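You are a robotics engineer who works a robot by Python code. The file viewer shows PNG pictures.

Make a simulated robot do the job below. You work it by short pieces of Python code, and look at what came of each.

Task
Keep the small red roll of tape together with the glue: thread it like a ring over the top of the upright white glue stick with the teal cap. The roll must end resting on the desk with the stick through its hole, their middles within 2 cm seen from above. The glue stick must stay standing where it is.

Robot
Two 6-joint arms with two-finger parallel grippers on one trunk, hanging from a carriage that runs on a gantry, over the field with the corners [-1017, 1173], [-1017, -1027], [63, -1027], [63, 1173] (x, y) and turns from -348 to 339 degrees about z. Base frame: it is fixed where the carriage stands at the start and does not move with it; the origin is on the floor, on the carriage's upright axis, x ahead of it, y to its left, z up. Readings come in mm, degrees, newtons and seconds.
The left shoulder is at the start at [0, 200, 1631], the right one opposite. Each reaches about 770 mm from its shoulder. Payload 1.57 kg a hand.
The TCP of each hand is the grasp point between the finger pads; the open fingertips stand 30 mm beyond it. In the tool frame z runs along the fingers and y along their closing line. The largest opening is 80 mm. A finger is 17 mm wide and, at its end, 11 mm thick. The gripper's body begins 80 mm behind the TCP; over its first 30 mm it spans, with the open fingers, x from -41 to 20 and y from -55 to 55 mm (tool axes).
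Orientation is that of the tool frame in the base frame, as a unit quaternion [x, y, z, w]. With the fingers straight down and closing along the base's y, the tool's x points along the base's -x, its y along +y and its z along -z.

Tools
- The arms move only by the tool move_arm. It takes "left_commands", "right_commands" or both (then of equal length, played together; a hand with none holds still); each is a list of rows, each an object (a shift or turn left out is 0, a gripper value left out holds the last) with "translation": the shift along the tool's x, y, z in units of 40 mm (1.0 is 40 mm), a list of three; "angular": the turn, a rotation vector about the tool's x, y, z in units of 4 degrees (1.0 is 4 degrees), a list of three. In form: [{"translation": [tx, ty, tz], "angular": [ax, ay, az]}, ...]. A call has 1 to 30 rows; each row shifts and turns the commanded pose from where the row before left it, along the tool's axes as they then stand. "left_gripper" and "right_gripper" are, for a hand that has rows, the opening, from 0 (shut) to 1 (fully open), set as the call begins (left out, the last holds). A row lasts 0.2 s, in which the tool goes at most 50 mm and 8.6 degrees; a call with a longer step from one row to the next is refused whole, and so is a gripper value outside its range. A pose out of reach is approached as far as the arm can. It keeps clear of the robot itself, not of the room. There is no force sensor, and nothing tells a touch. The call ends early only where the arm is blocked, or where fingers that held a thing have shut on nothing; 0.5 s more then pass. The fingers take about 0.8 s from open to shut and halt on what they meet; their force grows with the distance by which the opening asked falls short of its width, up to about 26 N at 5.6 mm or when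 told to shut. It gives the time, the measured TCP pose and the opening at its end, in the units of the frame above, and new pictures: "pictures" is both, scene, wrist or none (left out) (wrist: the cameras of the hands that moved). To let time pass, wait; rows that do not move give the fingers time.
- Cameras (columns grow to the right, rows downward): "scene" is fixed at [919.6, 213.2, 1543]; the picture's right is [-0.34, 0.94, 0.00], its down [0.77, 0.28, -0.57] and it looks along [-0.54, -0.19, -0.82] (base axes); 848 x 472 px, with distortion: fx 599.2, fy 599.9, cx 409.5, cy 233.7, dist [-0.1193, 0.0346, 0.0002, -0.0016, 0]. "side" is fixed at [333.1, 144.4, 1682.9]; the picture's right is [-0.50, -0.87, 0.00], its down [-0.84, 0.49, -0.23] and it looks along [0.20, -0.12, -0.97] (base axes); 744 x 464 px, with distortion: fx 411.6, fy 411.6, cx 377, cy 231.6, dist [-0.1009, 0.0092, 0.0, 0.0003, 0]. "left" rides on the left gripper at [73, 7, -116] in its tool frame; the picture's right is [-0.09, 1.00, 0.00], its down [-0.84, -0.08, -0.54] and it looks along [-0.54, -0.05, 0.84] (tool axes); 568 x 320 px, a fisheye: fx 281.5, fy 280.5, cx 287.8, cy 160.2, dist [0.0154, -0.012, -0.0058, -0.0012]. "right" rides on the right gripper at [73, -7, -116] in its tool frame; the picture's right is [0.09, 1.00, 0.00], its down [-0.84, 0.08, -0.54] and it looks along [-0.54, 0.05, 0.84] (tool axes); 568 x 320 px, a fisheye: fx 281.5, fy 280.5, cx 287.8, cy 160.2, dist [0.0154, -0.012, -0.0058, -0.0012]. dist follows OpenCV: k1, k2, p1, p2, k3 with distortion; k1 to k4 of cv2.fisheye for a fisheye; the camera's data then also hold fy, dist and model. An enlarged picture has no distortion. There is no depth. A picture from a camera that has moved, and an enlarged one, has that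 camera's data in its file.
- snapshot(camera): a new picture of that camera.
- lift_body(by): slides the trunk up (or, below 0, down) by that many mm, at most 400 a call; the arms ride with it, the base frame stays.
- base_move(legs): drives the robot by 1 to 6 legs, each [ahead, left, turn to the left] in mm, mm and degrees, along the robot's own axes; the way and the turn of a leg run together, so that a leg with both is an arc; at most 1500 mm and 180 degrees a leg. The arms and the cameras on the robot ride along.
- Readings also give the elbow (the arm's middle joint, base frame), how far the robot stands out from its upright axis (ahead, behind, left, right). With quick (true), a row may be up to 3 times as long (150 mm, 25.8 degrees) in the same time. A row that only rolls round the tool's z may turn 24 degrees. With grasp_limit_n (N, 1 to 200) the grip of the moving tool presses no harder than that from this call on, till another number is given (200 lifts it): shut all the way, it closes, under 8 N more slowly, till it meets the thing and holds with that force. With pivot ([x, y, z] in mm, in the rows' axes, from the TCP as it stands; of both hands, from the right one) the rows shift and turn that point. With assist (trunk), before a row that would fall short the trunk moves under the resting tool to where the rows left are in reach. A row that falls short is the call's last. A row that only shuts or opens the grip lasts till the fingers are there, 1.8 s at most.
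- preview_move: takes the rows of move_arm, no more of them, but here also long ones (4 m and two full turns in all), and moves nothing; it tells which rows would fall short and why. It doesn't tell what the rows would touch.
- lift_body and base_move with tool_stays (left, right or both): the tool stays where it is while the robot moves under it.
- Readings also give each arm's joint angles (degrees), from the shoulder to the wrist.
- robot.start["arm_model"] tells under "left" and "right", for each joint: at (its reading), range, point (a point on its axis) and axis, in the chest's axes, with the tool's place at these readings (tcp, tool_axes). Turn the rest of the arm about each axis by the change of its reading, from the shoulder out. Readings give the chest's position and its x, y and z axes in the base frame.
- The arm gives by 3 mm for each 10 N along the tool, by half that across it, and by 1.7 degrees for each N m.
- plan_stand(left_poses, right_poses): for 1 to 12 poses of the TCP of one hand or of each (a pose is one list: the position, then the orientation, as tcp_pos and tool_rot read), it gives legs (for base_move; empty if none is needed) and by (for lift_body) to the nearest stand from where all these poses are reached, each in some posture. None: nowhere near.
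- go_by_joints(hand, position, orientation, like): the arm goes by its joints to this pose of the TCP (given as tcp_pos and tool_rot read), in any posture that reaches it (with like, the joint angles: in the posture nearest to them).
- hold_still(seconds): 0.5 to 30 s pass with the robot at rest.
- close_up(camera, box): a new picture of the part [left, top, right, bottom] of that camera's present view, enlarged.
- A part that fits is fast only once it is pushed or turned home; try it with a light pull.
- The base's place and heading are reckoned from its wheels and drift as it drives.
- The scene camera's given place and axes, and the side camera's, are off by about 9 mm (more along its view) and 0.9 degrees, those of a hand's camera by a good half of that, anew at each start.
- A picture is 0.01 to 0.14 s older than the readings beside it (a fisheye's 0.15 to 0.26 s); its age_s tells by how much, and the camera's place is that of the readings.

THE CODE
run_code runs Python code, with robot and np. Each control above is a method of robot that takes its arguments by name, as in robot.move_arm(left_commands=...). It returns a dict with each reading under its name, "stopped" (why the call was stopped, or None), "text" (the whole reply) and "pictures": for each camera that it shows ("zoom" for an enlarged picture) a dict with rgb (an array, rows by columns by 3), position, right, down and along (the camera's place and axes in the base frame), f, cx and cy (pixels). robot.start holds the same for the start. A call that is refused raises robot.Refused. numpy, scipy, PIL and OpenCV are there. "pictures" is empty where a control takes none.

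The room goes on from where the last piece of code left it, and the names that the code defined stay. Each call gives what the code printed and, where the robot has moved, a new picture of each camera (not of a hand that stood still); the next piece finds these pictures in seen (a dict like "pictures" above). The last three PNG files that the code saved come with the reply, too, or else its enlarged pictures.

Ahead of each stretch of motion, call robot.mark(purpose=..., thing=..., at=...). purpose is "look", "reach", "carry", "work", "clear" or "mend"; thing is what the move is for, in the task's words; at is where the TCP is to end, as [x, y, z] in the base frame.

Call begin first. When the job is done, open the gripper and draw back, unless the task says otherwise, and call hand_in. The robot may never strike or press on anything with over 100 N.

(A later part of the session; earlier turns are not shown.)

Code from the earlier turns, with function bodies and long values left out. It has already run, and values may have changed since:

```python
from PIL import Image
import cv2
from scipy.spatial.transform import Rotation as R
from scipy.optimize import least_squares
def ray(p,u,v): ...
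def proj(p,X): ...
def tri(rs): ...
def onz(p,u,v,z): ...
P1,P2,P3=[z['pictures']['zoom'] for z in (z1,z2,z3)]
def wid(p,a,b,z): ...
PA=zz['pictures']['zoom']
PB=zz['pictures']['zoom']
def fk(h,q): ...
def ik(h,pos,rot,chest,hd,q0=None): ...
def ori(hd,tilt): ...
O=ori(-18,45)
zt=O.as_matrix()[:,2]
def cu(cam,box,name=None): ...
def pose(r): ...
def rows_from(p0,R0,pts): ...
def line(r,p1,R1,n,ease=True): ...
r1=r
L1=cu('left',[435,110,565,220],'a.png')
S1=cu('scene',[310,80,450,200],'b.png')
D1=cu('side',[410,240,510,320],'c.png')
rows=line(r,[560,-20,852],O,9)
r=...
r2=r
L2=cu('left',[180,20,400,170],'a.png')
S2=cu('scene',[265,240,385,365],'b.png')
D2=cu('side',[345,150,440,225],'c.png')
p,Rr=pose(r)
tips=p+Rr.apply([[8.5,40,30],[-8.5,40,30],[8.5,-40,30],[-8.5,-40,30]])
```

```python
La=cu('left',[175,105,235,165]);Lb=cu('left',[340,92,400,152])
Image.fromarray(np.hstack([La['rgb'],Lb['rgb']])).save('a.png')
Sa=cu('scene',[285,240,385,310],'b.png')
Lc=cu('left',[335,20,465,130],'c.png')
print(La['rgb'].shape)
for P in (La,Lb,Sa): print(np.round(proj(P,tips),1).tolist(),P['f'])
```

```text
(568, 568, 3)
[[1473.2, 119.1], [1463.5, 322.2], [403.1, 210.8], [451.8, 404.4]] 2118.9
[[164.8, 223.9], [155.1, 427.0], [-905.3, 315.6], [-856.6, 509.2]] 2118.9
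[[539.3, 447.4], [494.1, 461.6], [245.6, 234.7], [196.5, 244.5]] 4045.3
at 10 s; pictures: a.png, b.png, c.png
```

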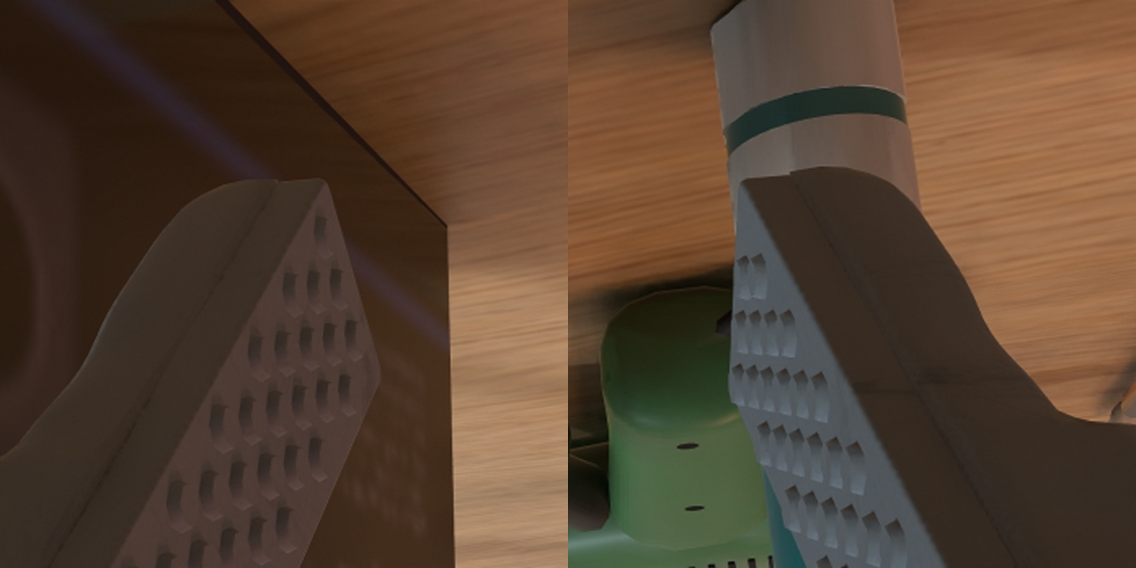

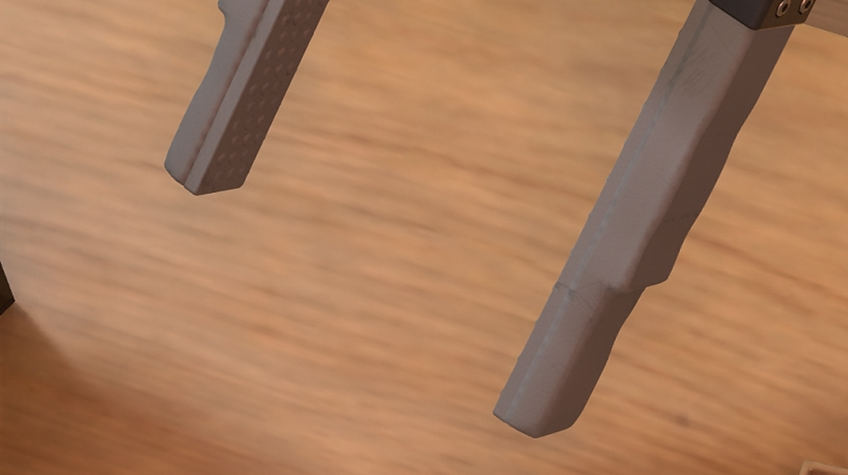

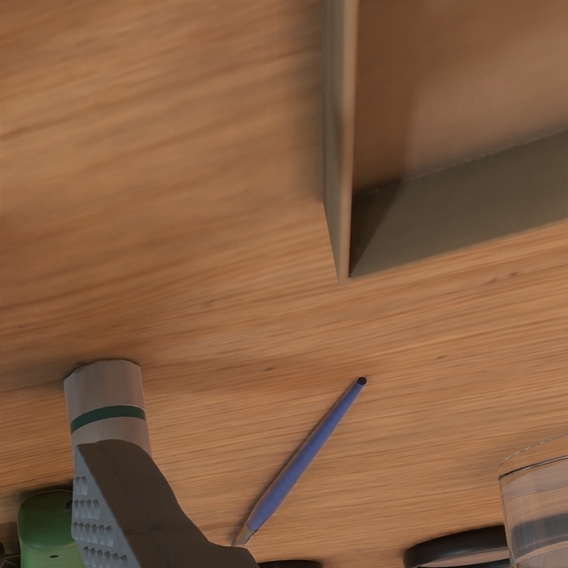

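```python
Lraw=seen['left'] if 'left' in seen else robot.snapshot(camera='left')['pictures']['left']
obs=[('T','s',P1,409.5,114.5),('T','d',P2,459.5,300.5),('T','l',L1,118,252),('T','l',L2,275.5,257.5),('T','r',P3,209,182),
('B','d',P2,63,201),('B','l',L1,522,183),('B','l',Lc,362,380),('B','r',P3,441,405),
('C','d',P2,216,369),('C','s',P1,629,257),('C','l',L1,463,157),('C','l',Lc,342,283),
('K','d',D2,584,199),('K','s',S2,235,168),('K','l',Lraw,153,52),
('K2','s',PA,318,364),('K2','l',La,447,226),
('G','s',P1,398,294),('G','d',P2,246,111),('G','l',L1,383,399)]
fobs=[(r2,(1,-1),'l',La,326,180),(r2,(-1,-1),'l',La,381,378),(r2,(1,1),'l',Lb,172,181),(r2,(-1,1),'l',Lb,160,392),
(r2,(-1,-1),'s',Sa,196,195),(r2,(1,-1),'s',Sa,243,186),(r2,(-1,1),'s',Sa,493,414),
(r2,(-1,1),'d',D2,236,235),(r2,(-1,-1),'d',D2,460,187),
(r1,(-1,-1),'s',S1,295,285),(r1,(1,-1),'s',S1,329,288),(r1,(-1,1),'d',D1,256,81),(r1,(-1,-1),'d',D1,466,154)]
def corr(P,e):
    M=np.stack([P['right'],P['down'],P['along']],1);M2=M@R.from_rotvec(np.radians(e[3:6])).as_matrix()
    Q=dict(P);Q['position']=P['position']+M@e[:3];Q['right'],Q['down'],Q['along']=M2.T
    return Q
cams='sdlr'
def BA(obs,fobs):
    names=sorted({o[0] for o in obs})
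    X0=np.array([tri([ray(o[2],o[3],o[4]) for o in obs if o[0]==n])[0] for n in names])
    def res(x,show=False):
        E=dict(zip(cams,x[:24].reshape(4,6)));w=x[24];X=dict(zip(names,x[25:].reshape(-1,3)));out=[]
        def one(Xp,c,P,u,v,s,n):
            Q=corr(P,E[c]);o,d=ray(Q,u,v);e=(Xp-o)-d*((Xp-o)@d)
            if show: print(n,c,np.round(e,1))
            out.extend(e/s)
        for n,c,P,u,v in obs: one(X[n],c,P,u,v,1.2 if P is L1 else .6,n)
        for rr,(a,b),c,P,u,v in fobs:
            p,Rr=pose(rr);one(p+Rr.apply([a*w,b*rr['left_finger_gap']/2,30]),c,P,u,v,.4 if c=='l' else 1.0,(a,b))
        for c in cams:
            s=np.array([6,6,14,.6,.6,.6])*(0.6 if c=='l' else 1);out.extend(E[c]/s)
        out.append((w-8.3)/.5)
        return np.array(out)
    s=least_squares(res,np.r_[np.zeros(24),8.3,X0.ravel()]);x=s.x
    res(x,True);sd=np.sqrt(np.diag(np.linalg.inv(s.jac.T@s.jac)))
    E=dict(zip(cams,x[:24].reshape(4,6)));X=dict(zip(names,x[25:].reshape(-1,3)))
    for c in cams: print(c,np.round(E[c],2))
    print('w',x[24],'cost',s.cost)
    for i,n in enumerate(names): print(n,np.round(X[n],1),np.round(sd[25+3*i:28+3*i],1))
    return E,X
E,X=BA(obs,fobs)
```

```text
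T s [ 0.2 -0.1 -0. ]
T d [-0.2  0.3 -0.1]
T l [ 0.  -1.2  0.7]
T l [0.1 0.1 0. ]
T r [-0.1  0.  -0.1]
B d [-0. -0. -0.]
B l [-0.1 -0.7 -0.6]
B l [-0.   0.3  0.1]
B r [ 0.1 -0.1  0. ]
C d [ 0.6 -0.9  0.3]
C s [-0.2 -0.   0.1]
C l [ 0.2 -0.7  0.3]
C l [-0.4  1.1 -0.4]
K d [ 0.2  0.5 -0.1]
K s [-0.1 -0.6  0.3]
K l [-0.1  0.1 -0.2]
K2 s [ 0.3  0.7 -0.4]
K2 l [-0.3 -0.7  0.4]
G s [ 0.3 -0.4  0. ]
G d [-0.4  0.3 -0.2]
G l [0.1 0.5 0.8]
(1, -1) l [0.2 0.2 0.1]
(-1, -1) l [0.2 0.3 0.1]
(1, 1) l [-0.1 -0.5 -0.1]
(-1, 1) l [-0.1 -0.2 -0.2]
(-1, -1) s [-0.3  0.8 -0.2]
(1, -1) s [-0.   0.6 -0.2]
(-1, 1) s [-0.5 -0.7  0.4]
(-1, 1) d [ 1.3 -0.6  0.5]
(-1, -1) d [ 0.8  1.4 -0.1]
(-1, -1) s [-0.3  0.5  0.1]
(1, -1) s [-0.1  0.4 -0.1]
(-1, 1) d [-2.3 -1.1  0.1]
(-1, -1) d [-0.3 -0.2  0.1]
s [ -3.88   4.12 -18.36  -0.21   0.4   -0.62]
d [ 1.52 -0.75 -2.72 -0.05 -0.18 -0.05]
l [ 3.71 -0.25 10.25 -0.59 -0.44  0.3 ]
r [-2.16 -2.2   5.09  0.07 -0.31  0.3 ]
w 8.149291930198181 cost 25.045171019086375
B [785.4  92.3 749.6] [1.6 0.8 1.3]
C [666.3  69.9 770.7] [0.9 0.6 0.8]
G [735.5   8.9 846.9] [1.  0.7 1.3]
K [ 571.9 -130.2  749.7] [0.6 0.8 1. ]
K2 [ 764.6 -193.   748.2] [1.3 1.3 1.5]
T [639.2 -44.  768.2] [0.8 0.5 0.9]
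at 10 s; pictures: none, as the robot has not moved
```

```python
def circ(c,rad,n=48):
    a=np.linspace(0,2*np.pi,n,endpoint=False);return np.array(c)+np.stack([rad*np.cos(a),rad*np.sin(a),0*a],1)
def over(P,c,sets):
    im=P['rgb'].copy();Q=corr(P,E[c])
    for s in sets:
        for u,v in proj(Q,s):
            if abs(u)<5000 and abs(v)<5000: cv2.circle(im,(int(round(u)),int(round(v))),1,(0,255,0),-1)
    return im
T=X['T'];G=X['G']
sets=[circ(T,30.7),circ(T,17.1),circ([T[0],T[1],749],30.7),circ([G[0],G[1],749],12.4),circ([G[0],G[1],843],12.4)]
Image.fromarray(over(L2,'l',sets)).save('a.png');Image.fromarray(over(P1,'s',sets)).save('b.png');Image.fromarray(over(P2,'d',sets)).save('c.png')
for tilt in (45,48,50):
    O_=ori(-18,tilt);z_=O_.as_matrix()[:,2]
    g=np.array([T[0],T[1],749+14.5])-23*z_;s=np.array([G[0],G[1],749+14.5])-23*z_
    for cz in (1347.6,1325):
        print(tilt,cz,[ik('left',a,O_,np.array([54.3,-18.5,cz]),-49.1) for a in (s+[0,0,112],s)])
    print(robot.preview_move(left_commands=rows_from(*pose(r),[(a,O_) for a in (g,g+[20,10,100],s+[0,0,112],s+[0,0,50],s)]))['text'])
```

```text
45 1347.6 [(array([ 41.4,  19. ,  73.9,   9.7, -48.8, -13.7]), np.float64(0.0)), (array([ 41.3,  35.7,  14.4,  51.2,  -8.9, -58.1]), np.float64(6.9))]
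45 1325 [(array([ 41.4,  18.8,  79.7,   9. , -54.3, -12.6]), np.float64(0.0)), (array([ 41.4,  27.7,  36.1,  21.1, -20.6, -27.2]), np.float64(0.0))]
left hand would fall short: row 5 (row 5: the arm is stretched; short by 9.0 mm and 0.0 degrees; the last pose is in reach with the trunk moved by -100.0 mm; with assist the robot looks for a place from which the rows are in reach)
48 1347.6 [(array([ 41.7,  17.3,  74.2,  11.2, -44.6, -15.1]), np.float64(0.0)), (array([ 41.5,  34.4,  14.4,  78.2,  -7.5, -85.2]), np.float64(8.2))]
48 1325 [(array([ 41.7,  17. ,  80.2,  10.2, -50.1, -13.7]), np.float64(0.0)), (array([ 41.7,  26.8,  35. ,  29. , -16.3, -35.2]), np.float64(0.0))]
left hand would fall short: row 5 (row 5: the arm is stretched; short by 14.0 mm and 0.0 degrees; the last pose is in reach with the trunk moved by -100.0 mm; with assist the robot looks for a place from which the rows are in reach)
50 1347.6 [(array([ 41.8,  16.3,  74.2,  12.4, -41.7, -16.3]), np.float64(0.0)), (array([  41.6,   33.6,   14.4,   98. ,   -7.7, -105. ]), np.float64(9.4))]
50 1325 [(array([ 41.8,  15.9,  80.3,  11.2, -47.2, -14.6]), np.float64(0.0)), (array([ 41.8,  26.5,  33.6,  38. , -13.4, -44.2]), np.float64(0.0))]
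left hand would fall short: row 5 (row 5: the arm is stretched; short by 17.0 mm and 0.0 degrees; the last pose is in reach with the trunk moved by -100.0 mm; with assist the robot looks for a place from which the rows are in reach)
at 10 s; pictures: scene, side, a.png, b.png, c.png
```

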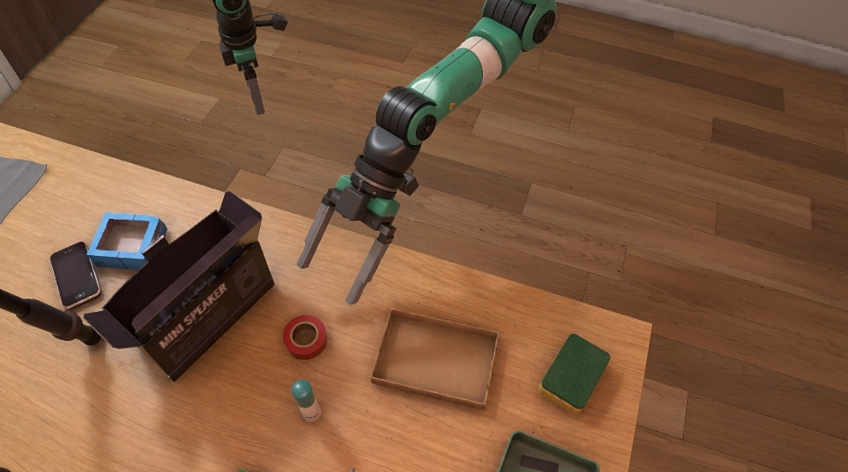

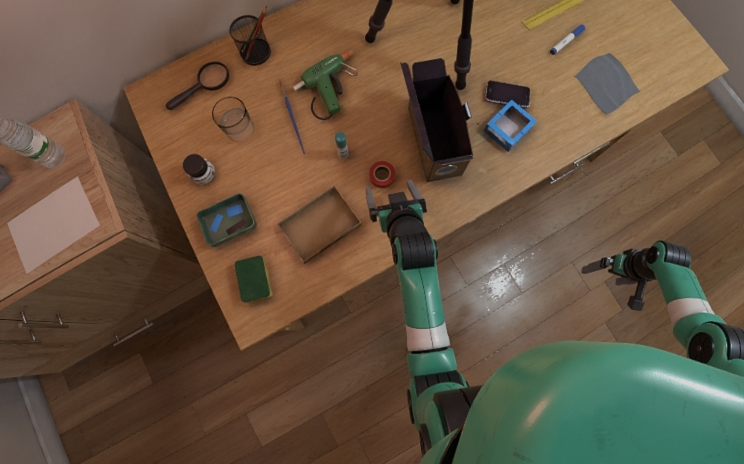

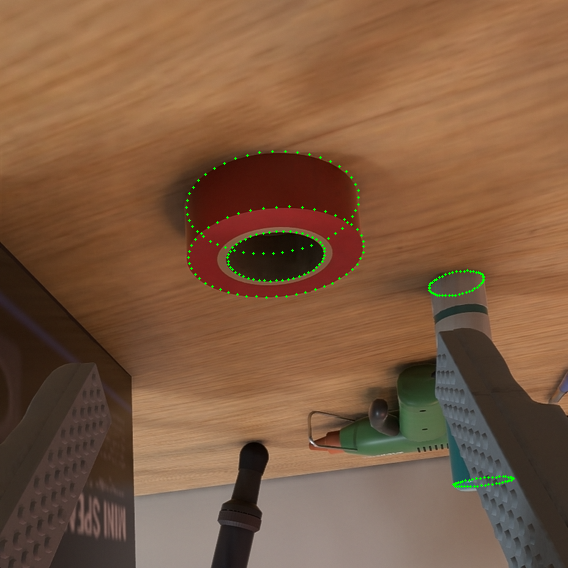

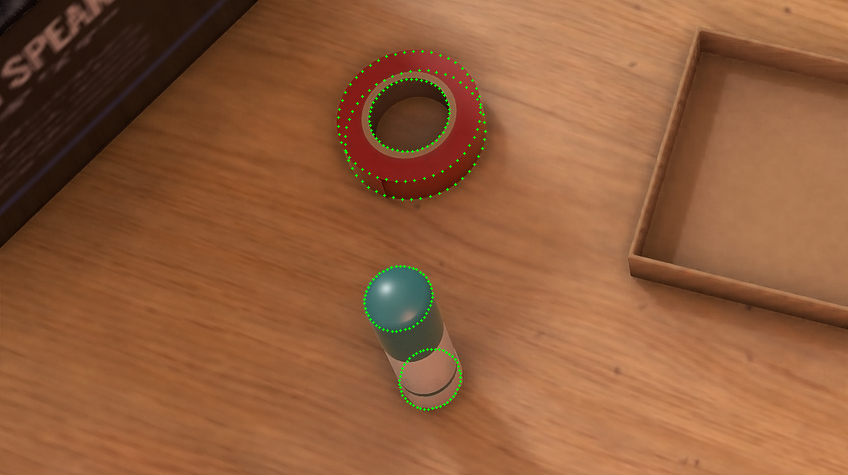

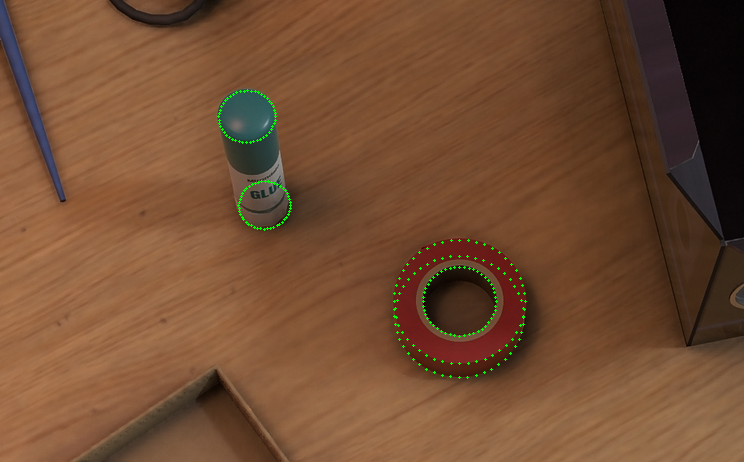

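```python
g=np.array([T[0],T[1],749+14.7])-23*zt
robot.mark(purpose='reach',thing='small red roll of tape',at=g.round(1).tolist())
r=robot.move_arm(left_commands=line(r,g,O,6));print(g,r['text']);r3=r
L3=cu('left',[180,60,400,210]);S3=cu('scene',[250,290,370,430])
p,Rr=pose(r);tips=p+Rr.apply([[8.2,40,30],[-8.2,40,30],[8.2,-40,30],[-8.2,-40,30]]);print(tips)
Image.fromarray(over(L3,'l',sets+[tips])).save('a.png');Image.fromarray(over(S3,'s',sets+[tips])).save('b.png')
```

```text
[623.73404687 -38.99449772 779.96345597] t: 12.0
left_tcp_pos: [621.1, -39.1, 778.6]
left_tool_rot: [0.145, 0.912, -0.06, 0.38]
left_finger_gap: 80.0
left_joint angles: [28.1, 8.3, 0.0, 60.8, -5.1, -24.0, 6.8]
left_elbow: [274.9, 87.4, 1051.3]
right_tcp_pos: [159.8, -399.8, 721.1]
right_tool_rot: [0.416, 0.909, 0.001, 0.0]
right_finger_gap: 80.2
right_joint angles: [-4.8, 31.1, 0.0, 24.4, 0.0, -55.6, 4.8]
right_elbow: [34.7, -280.0, 1105.9]
left joints allow a turn about the tool's z of: [180.0, -160.0]
trunk travel left (down, up): [-347.0, 289.0]
robot x, y, heading: [57.3, -20.4, -48.9]
stands out: [437.0, 94.0, 474.0, 268.0]
chest position: [54.0, -18.5, 1347.6]
chest axes: [[0.6544, -0.7562, 0.0], [0.7562, 0.6544, 0.0], [0.0, 0.0, 1.0]]
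[[648.26057772  -5.85918619 751.68176612]
 [659.23880706  -9.44605988 763.32534021]
 [623.47323918 -81.92221372 751.62101284]
 [634.45146852 -85.50908741 763.26458693]]
at 12 s; pictures: scene, left, side, a.png, b.png
```

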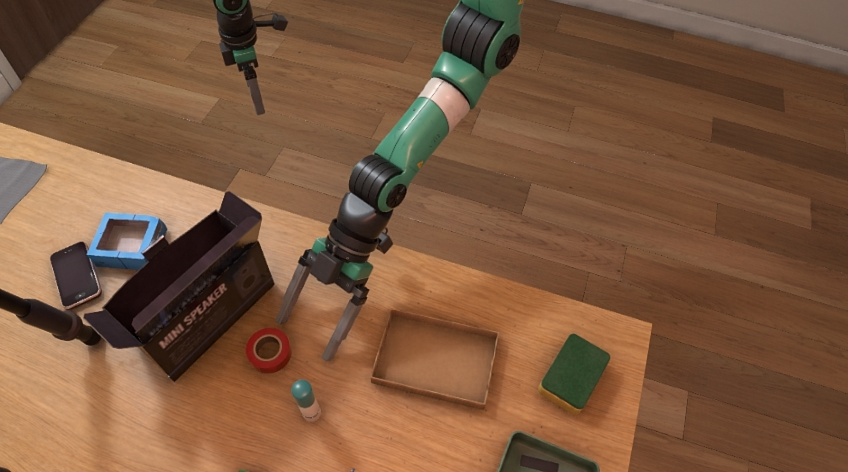

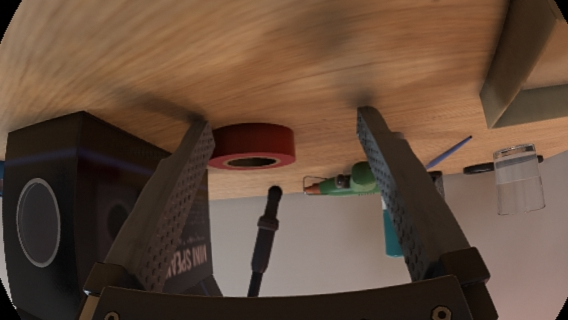

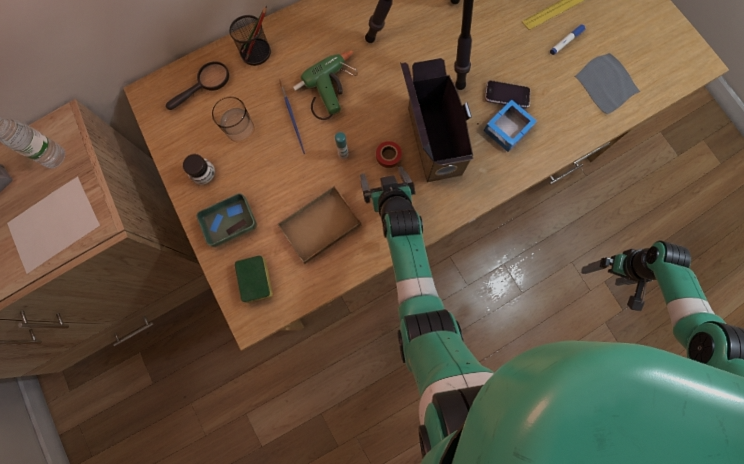

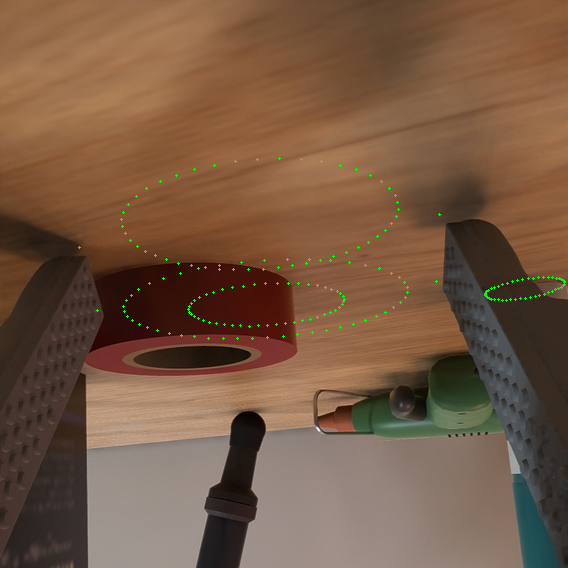

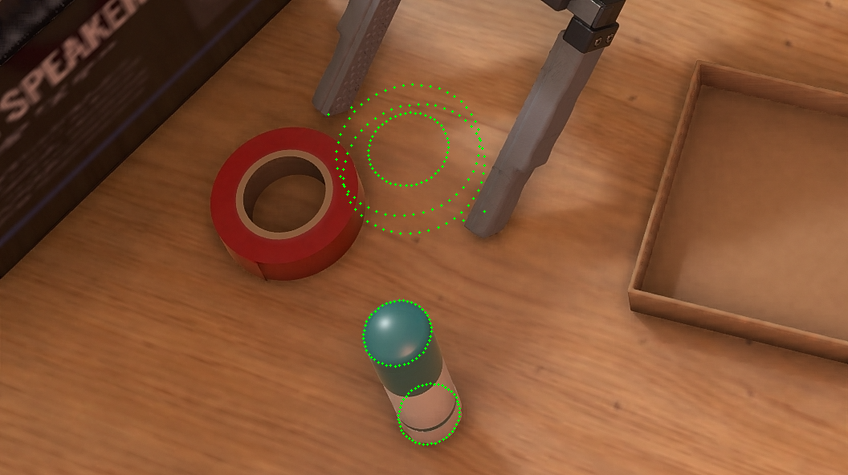

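```python
S4=cu('scene',[215,290,355,430]);D4=cu('side',[335,115,445,205]);L4=cu('left',[180,60,400,210])
def ring_center(P,guess,rad):
    im=P['rgb'].astype(float);m=((im[...,0]>2.6*im[...,1])&(im[...,0]>60)).astype(np.uint8)
    cs,h=cv2.findContours(cv2.medianBlur(m,3),cv2.RETR_CCOMP,cv2.CHAIN_APPROX_NONE)
    c=max([c for c,hh in zip(cs,h[0]) if hh[3]>=0],key=cv2.contourArea)
    return cv2.fitEllipse(c)
es=[ring_center(P,None,None) for P in (S3,S4,D4)];print(es)
print(onz(corr(S3,E['s']),*es[0][0],768.2),onz(corr(S4,E['s']),*es[1][0],768.2),onz(corr(D4,E['d']),*es[2][0],768.2))
T2,e=tri([ray(corr(S4,E['s']),*es[1][0]),ray(corr(D4,E['d']),*es[2][0]),ray(corr(L3,E['l']),193,357)]);print(T2,e)
sets=[circ(T2,30.7),circ(T2,17.1),circ([T2[0],T2[1],749],30.7),circ([G[0],G[1],749],12.4),circ([G[0],G[1],843],12.4)]
for P,c,n in ((S4,'s','a'),(D4,'d','b'),(L4,'l','c')): Image.fromarray(over(P,c,sets+[tips,np.array([X['K'],X['K2'],X['C']])])).save(n+'.png')
sA,dB=corr(PA,E['s']),corr(PB,E['d'])
F1=tri([ray(sA,473,84),ray(dB,470,282)])[0];F2=tri([ray(sA,247,268),ray(dB,419,83)])[0];F0=tri([ray(sA,467,124),ray(dB,493,310)])[0]
print(F0,F1,F2)
print(L3['position'],L4['position'],p+Rr.apply([73,7,-116]),L2['position'],pose(r2)[0]+pose(r2)[1].apply([73,7,-116]))
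```

```text
[((283.952392578125, 194.13143920898438), (87.50082397460938, 102.04121398925781), 59.87020492553711), ((369.2911682128906, 192.7929229736328), (87.20289611816406, 101.61668395996094), 60.1870231628418), ((365.0989685058594, 196.83834838867188), (81.9359130859375, 87.9555892944336), 92.48748016357422)]
[676.56030717 -84.05297477 768.2       ] [676.5750848  -84.11847059 768.2       ] [676.6299851  -84.40380174 768.2       ]
[676.69975097 -83.99990804 768.36316896] [array([ 0.1,  0. , -0. ]), array([ 0.1,  0.4, -0. ]), array([-0.2, -0.4,  0.1])]
[ 572.37261458 -132.56157066  868.2709669 ] [ 581.28715895 -103.37821928  948.57548671] [ 768.40150236 -163.53862486  957.12898635]
[498.2   9.1 809. ] [498.2   9.1 809. ] [496.07909408   8.98013937 808.46759582] [437.4  26.5 882.5] [437.6847669   27.13600408 883.25781843]
at 12 s; pictures: a.png, b.png, c.png
```

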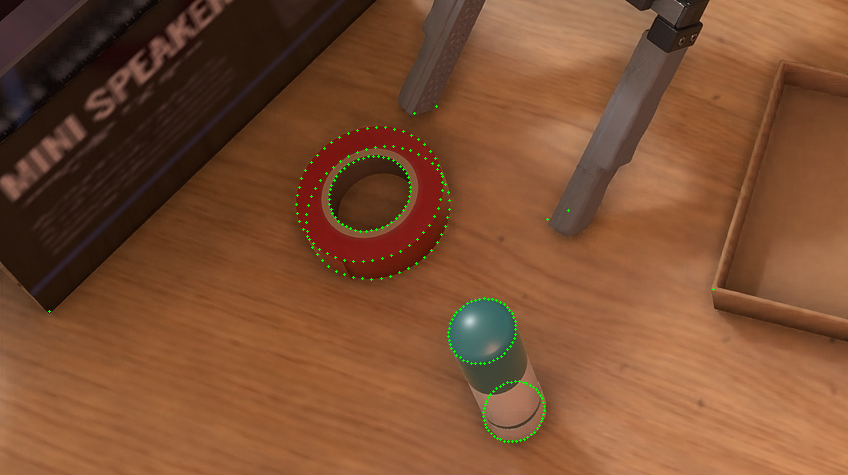

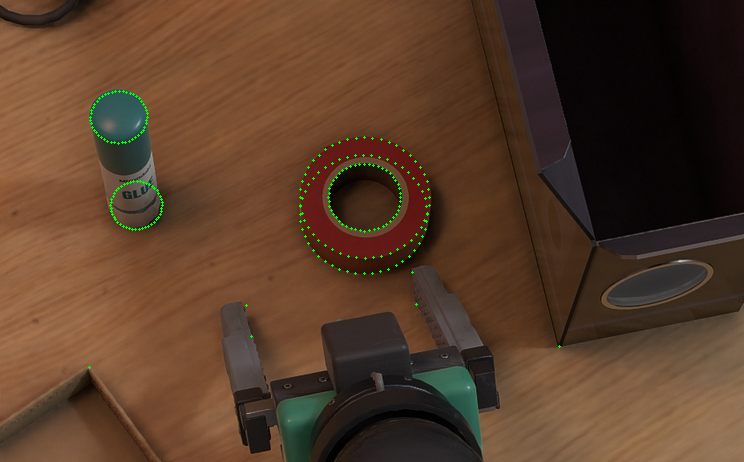

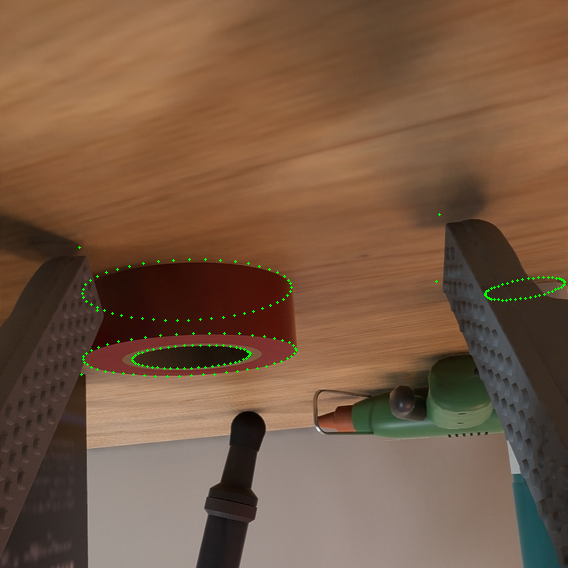

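```python
O2=ori(-28,45);z2_=O2.as_matrix()[:,2]
g2=np.array([T2[0],T2[1],749+14.5])-23*z2_
p0,R0=pose(r);p0=p0+[1,0,.3]
ctrl=np.array([622,-62,790.])
pts=[]
for s in np.arange(1,7)/6:
    a=.5*s+.25*(1-np.cos(np.pi*s))
    pts.append(((1-a)**2*p0+2*a*(1-a)*ctrl+a*a*g2, ori(-18-10*min(1,a*1.6),45)))
fing=np.array([[x,sy*y,z] for x in(-8.5,0,8.5) for sy in(1,-1) for y in(40,51) for z in np.arange(-80,31,5)])
body=np.array([[x,y,z] for x in(-41,20) for y in(-58,58) for z in(-80,-110,-140)])
nb=np.array([0.31,0.951,0]);ub=np.array([.951,-.31,0])
def boxclear(W):
    lim=np.interp(W[:,2],[749,868,949,960,975],[X['K']@nb,F0@nb,F1@nb,F1@nb,F1@nb-100])
    return np.min(np.hypot(np.maximum(W@nb-lim,0),np.maximum(X['K']@ub-W@ub,0)))
for a,Rr_ in pts:
    W=a+Rr_.apply(fing);d=np.hypot(np.maximum(np.linalg.norm(W[:,:2]-T2[:2],axis=1)-30.7,0),np.maximum(W[:,2]-768.3,0)).min()
    print(a.round(1),'tape',round(d,1),'box',round(boxclear(np.vstack([W,a+Rr_.apply(body)])),1),'stick',round(np.linalg.norm(W[:,:2]-G[:2],axis=1).min()-12.4,1))
rows=rows_from(p0,R0,pts);print(robot.preview_move(left_commands=rows)['text'])
```

```text
[622.6 -44.3 781.2] tape 12.0 box 43.0 stick 59.0
[625.5 -51.7 783.6] tape 13.5 box 37.7 stick 57.2
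[632.1 -59.9 784.7] tape 13.9 box 31.6 stick 54.1
[642.2 -67.3 783.9] tape 9.5 box 27.0 stick 50.7
[653.5 -72.9 781.9] tape 8.2 box 25.1 stick 47.8
[662.3 -76.4 779.8] tape 9.3 box 23.4 stick 46.3
every row is in reach
at 12 s; pictures: scene, side
```

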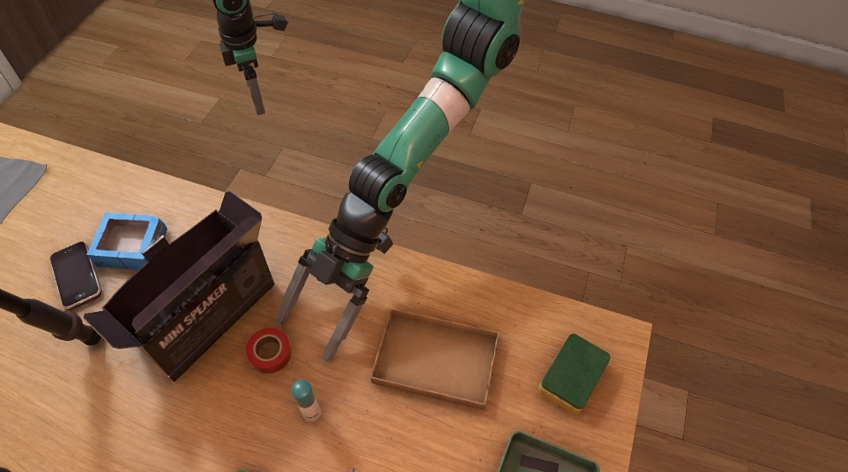

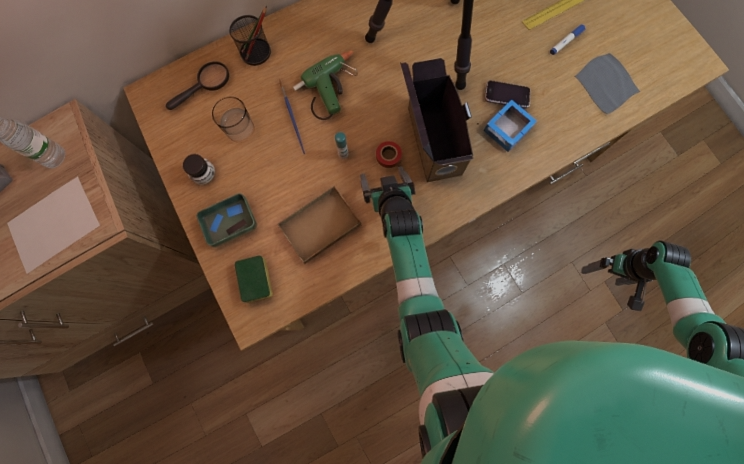

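```python
robot.mark(purpose='reach',thing='small red roll of tape',at=g2.round(1).tolist())
r=robot.move_arm(left_commands=rows);r4=r
def brief(r): print(r['stopped'],r['left_tcp_pos'],r['left_tool_rot'],r['left_finger_gap'],r['left_joint angles'],r['chest position'])
brief(r);print(g2)
L5=cu('left',[180,60,400,210]);S5=cu('scene',[215,290,355,430])
p,Rr=pose(r);tips=p+Rr.apply([[8.2,40,30],[-8.2,40,30],[8.2,-40,30],[-8.2,-40,30]]);print(tips)
Image.fromarray(over(L5,'l',sets+[tips])).save('a.png');Image.fromarray(over(S5,'s',sets+[tips])).save('b.png')
```

```text
None [662.2, -75.5, 779.0] [0.222, 0.897, -0.091, 0.37] 80.0 [29.1, 22.4, 0.0, 39.3, 17.3, -17.9, -22.1] [53.9, -18.5, 1347.6]
[662.33997167 -76.36467795 779.76345597]
[[ 694.41644323  -47.22847096  751.98035101]
 [ 704.70394786  -52.66072043  763.53967254]
 [ 657.13327902 -118.00953423  751.89819493]
 [ 667.42078365 -123.44178369  763.45751646]]
at 14 s; pictures: scene, left, side, a.png, b.png
```

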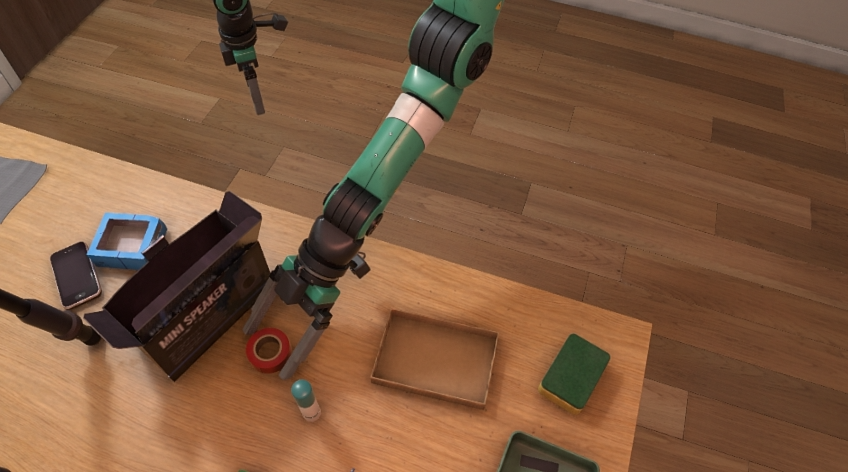

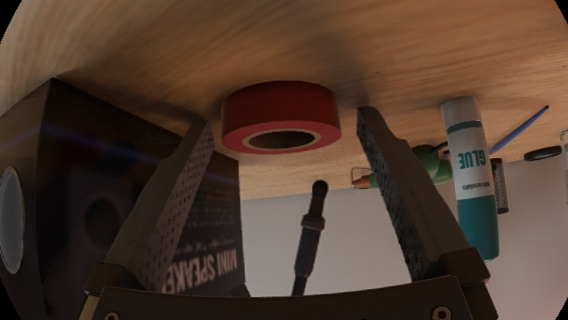

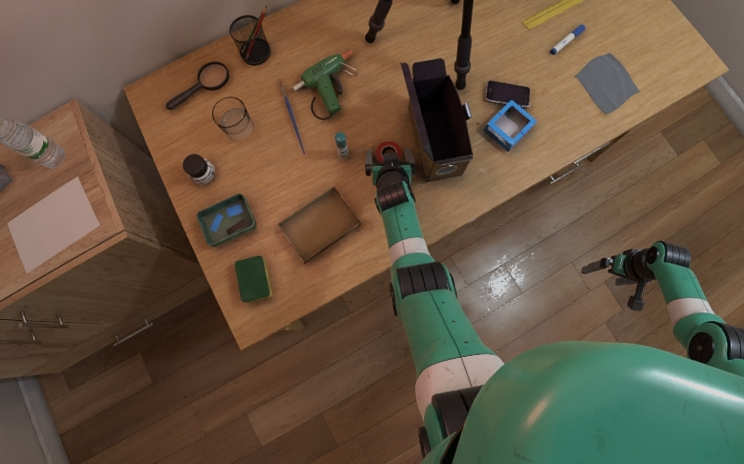

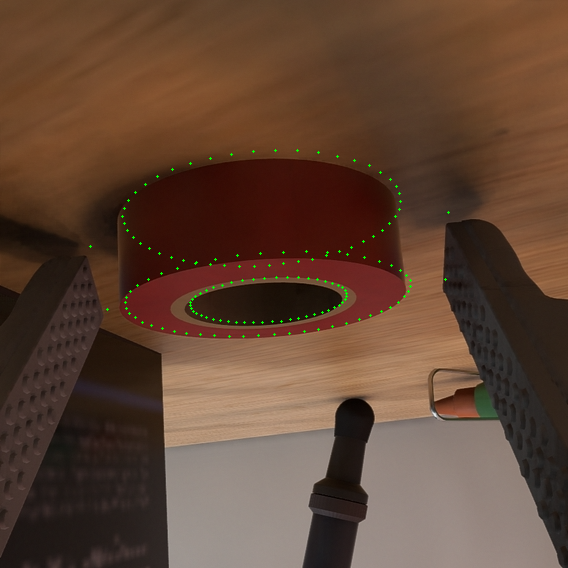

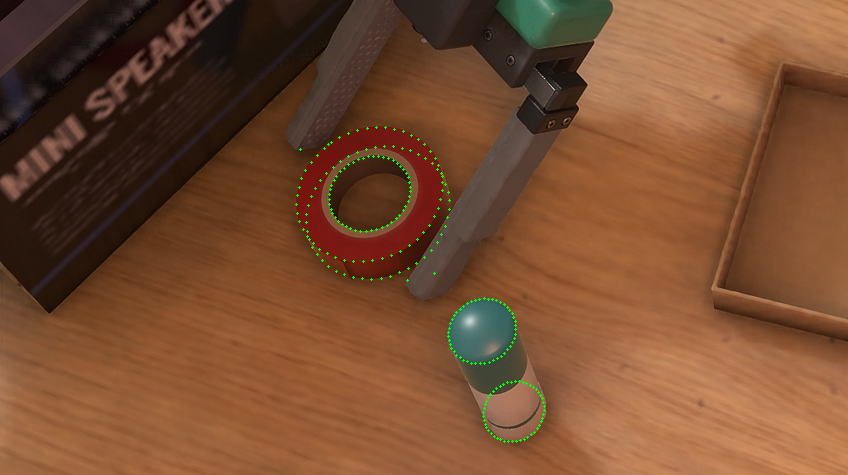

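```python
L5s=cu('left',[410,85,530,275])
r=robot.move_arm(left_commands=[{}],left_gripper=0,grasp_limit_n=18);r5=r;brief(r)
L6=cu('left',[180,60,400,210]);S6=cu('scene',[215,290,355,430])
Image.fromarray(over(L6,'l',sets)).save('a.png');Image.fromarray(over(S6,'s',sets)).save('b.png');Image.fromarray(over(L5s,'l',sets+[circ([G[0],G[1],849],12.4)])).save('c.png')
e6=ring_center(S6,0,0);T3=onz(corr(S6,E['s']),*e6[0],768.3);print(e6,T3)
```

```text
None [662.5, -75.6, 779.1] [0.222, 0.897, -0.091, 0.37] 61.0 [29.1, 22.5, 0.0, 39.2, 17.4, -17.9, -22.1] [54.0, -18.5, 1347.6]
((370.6053466796875, 194.218017578125), (87.19506072998047, 101.68020629882812), 60.43667984008789) [676.99512289 -83.25023085 768.3       ]
at 15 s; pictures: scene, left, side, a.png, b.png, c.png
```

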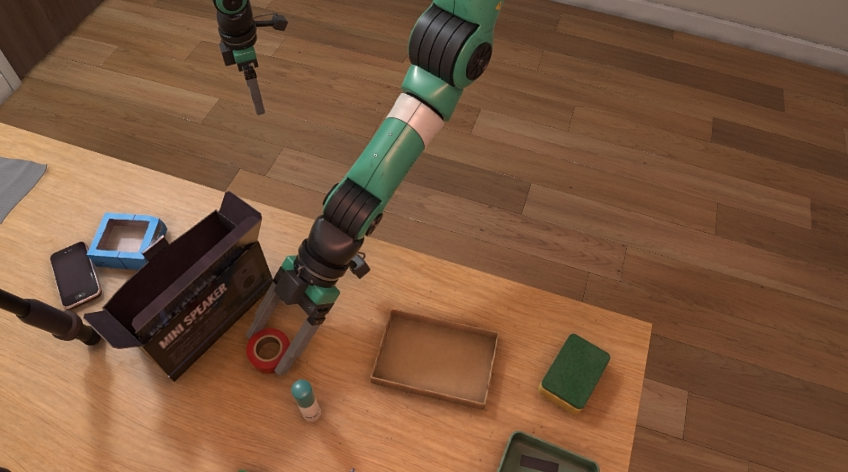

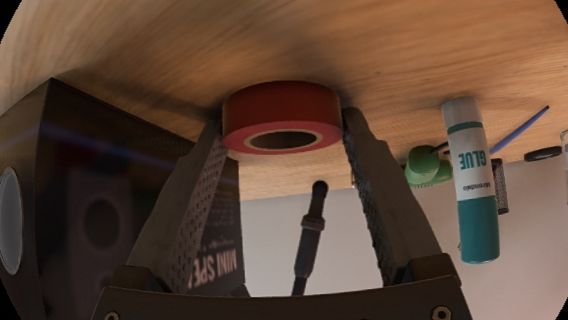

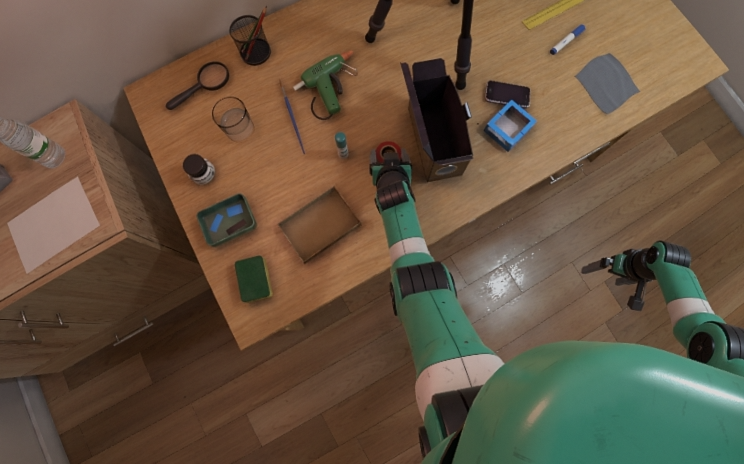

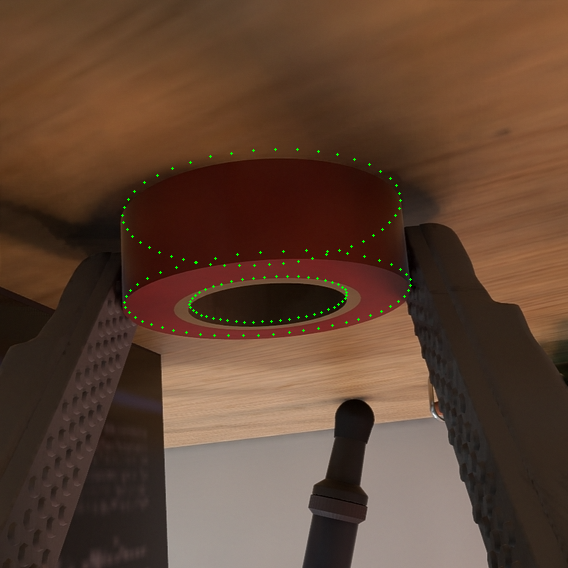

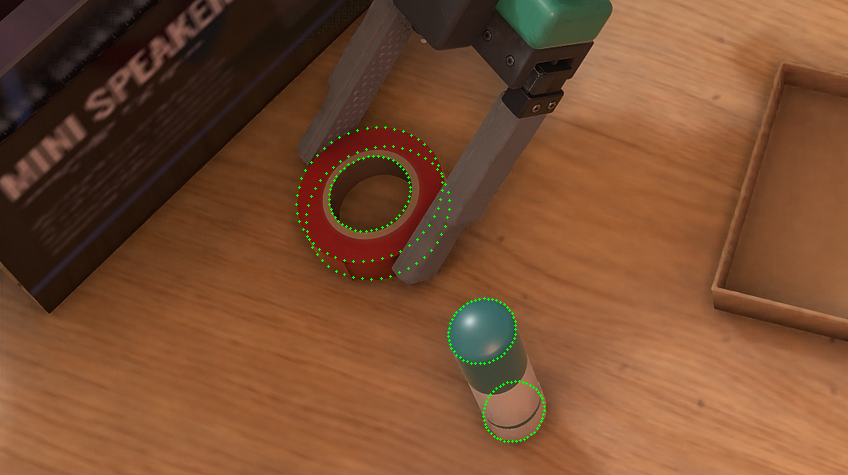

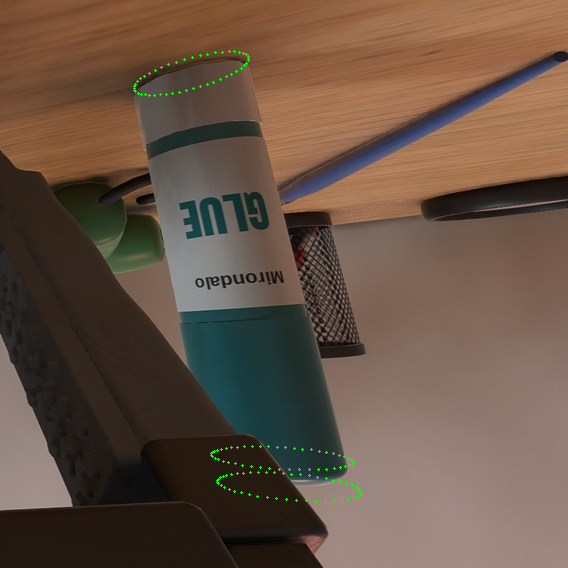

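```python
p0,R0=pose(r)
tb=R0.inv().apply(np.array([T3[0],T3[1],749])-p0);print('tape bottom in tool',tb)
up_t=R0.inv().apply([0,0,1.])
B=np.array([[T3[0],T3[1],749],[678,-66,845],[676,-55,880],[G[0],G[1],861]])
fing2=np.array([[x,sy*y,z] for x in(-8.5,0,8.5) for sy in(1,-1) for y in(30.5,44) for z in np.arange(-80,31,5)])
wrist=np.array([[42*np.cos(a),42*np.sin(a),z] for a in np.linspace(0,6.28,16) for z in(-140,-180,-225,-260)])
pts=[];n=11
for s in np.arange(1,n+1)/n:
    a=.25*s+.375*(1-np.cos(np.pi*s))
    c=(1-a)**3*B[0]+3*a*(1-a)**2*B[1]+3*a*a*(1-a)*B[2]+a**3*B[3]
    Rr_=ori(-28+13*a*a,45.1);tp=c-Rr_.apply(tb);pts.append((tp,Rr_))
    W=np.vstack([tp+Rr_.apply(np.vstack([fing2,body,wrist])),circ(c,30.7)])
    ds=np.hypot(np.maximum(np.linalg.norm(W[:,:2]-G[:2],axis=1)-12.4,0),np.maximum(W[:,2]-847.5,0)).min()
    print(c.round(1),'box',round(boxclear(W),1),'stick',round(ds,1),ik('left',tp,Rr_,np.array([54.3,-18.5,1347.6]),-49.1))
rows=rows_from(p0,R0,pts);print(robot.preview_move(left_commands=rows)['text'])
```

```text
tape bottom in tool [ 9.5889617  -0.04425406 32.90432304]
[677.1 -81.3 759.7] box 23.0 stick 50.7 (array([ 29.8,  19.7,  46.5,  16.4, -22.3, -21.3]), np.float64(0.0))
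[677.3 -78.  777.2] box 20.3 stick 47.6 (array([ 30.3,  16.8,  56. ,  13.4, -28.7, -18.2]), np.float64(0.0))
[677.7 -73.3 798.8] box 17.1 stick 43.2 (array([ 30.9,  14.4,  65.2,  11.3, -35.5, -15.8]), np.float64(0.0))
[679.  -67.2 820.9] box 17.3 stick 37.3 (array([ 31.5,  12.9,  73.1,   9.8, -41.6, -13.9]), np.float64(0.0))
[681.9 -59.4 840.3] box 21.3 stick 30.1 (array([ 32.4,  12.2,  78.8,   8.6, -46.5, -12.2]), np.float64(0.0))
[687.4 -49.3 854.5] box 44.5 stick 25.5 (array([ 33.4,  12.2,  82.2,   7.6, -49.8, -10.7]), np.float64(0.0))
[696.  -37.  862.9] box 51.7 stick 22.0 (array([ 34.7,  13. ,  83.1,   6.8, -51.4,  -9.5]), np.float64(0.0))
[706.9 -23.2 865.9] box 62.0 stick 18.4 (array([ 36.3,  14.3,  81.9,   6.2, -51.5,  -8.7]), np.float64(0.0))
[718.7  -9.5 865.2] box 73.2 stick 17.7 (array([ 37.9,  16. ,  79.3,   5.9, -50.5,  -8.2]), np.float64(0.0))
[729.    1.9 862.9] box 84.0 stick 17.7 (array([ 39.2,  17.6,  76.4,   5.7, -49.2,  -8. ]), np.float64(0.0))
[735.5   8.9 861. ] box 91.0 stick 22.7 (array([ 40. ,  18.6,  74.3,   5.6, -48.1,  -7.9]), np.float64(0.0))
every row is in reach
at 15 s; pictures: scene, side
```

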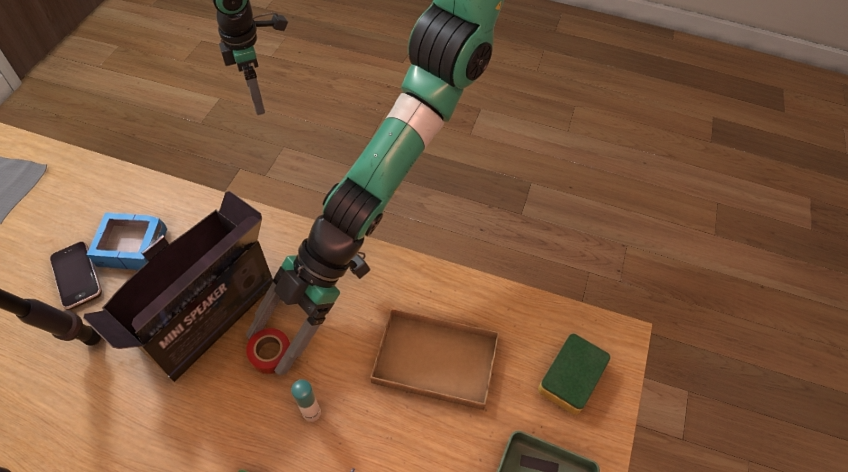

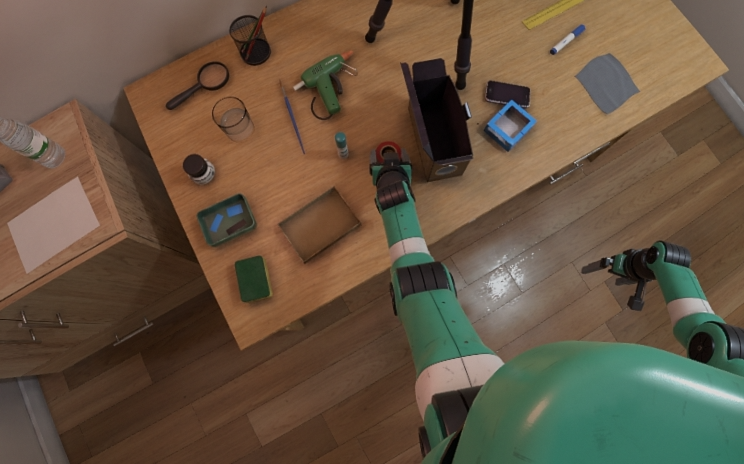

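```python
robot.mark(purpose='carry',thing='small red roll of tape',at=pts[-1][0].round(1).tolist())
r=robot.move_arm(left_commands=rows);r6=r;brief(r);print(pts[-1][0])
def look(tag=''):
    p,Rr=pose(r);c=p+Rr.apply(tb);print('tape bottom by readings',c.round(1),'axis',Rr.apply(up_t).round(3))
    L=cu('left',[180,0,400,200]);S_=cu('scene',[250,335,360,435]);D=cu('side',[305,100,385,180])
    ss=[circ(c+[0,0,19.3],30.7),circ(c+[0,0,19.3],17.1),circ([G[0],G[1],749],12.4),circ([G[0],G[1],843],12.4)]
    for P,cc,n in ((S_,'s','a'),(D,'d','b'),(L,'l','c')): Image.fromarray(over(P,cc,ss)).save(n+'.png')
    return L,S_,D
L7,S7,D7=look()
```

```text
None [719.8, 15.2, 891.0] [0.122, 0.916, -0.053, 0.379] 61.2 [40.4, 18.8, 0.0, 74.1, 6.4, -48.2, -8.7] [54.0, -18.5, 1347.6]
[719.54014244  13.26670145 891.01846976]
tape bottom by readings [735.7  10.7 861. ] axis [-0.001  0.006  1.   ]
at 18 s; pictures: scene, left, side, a.png, b.png, c.png
```

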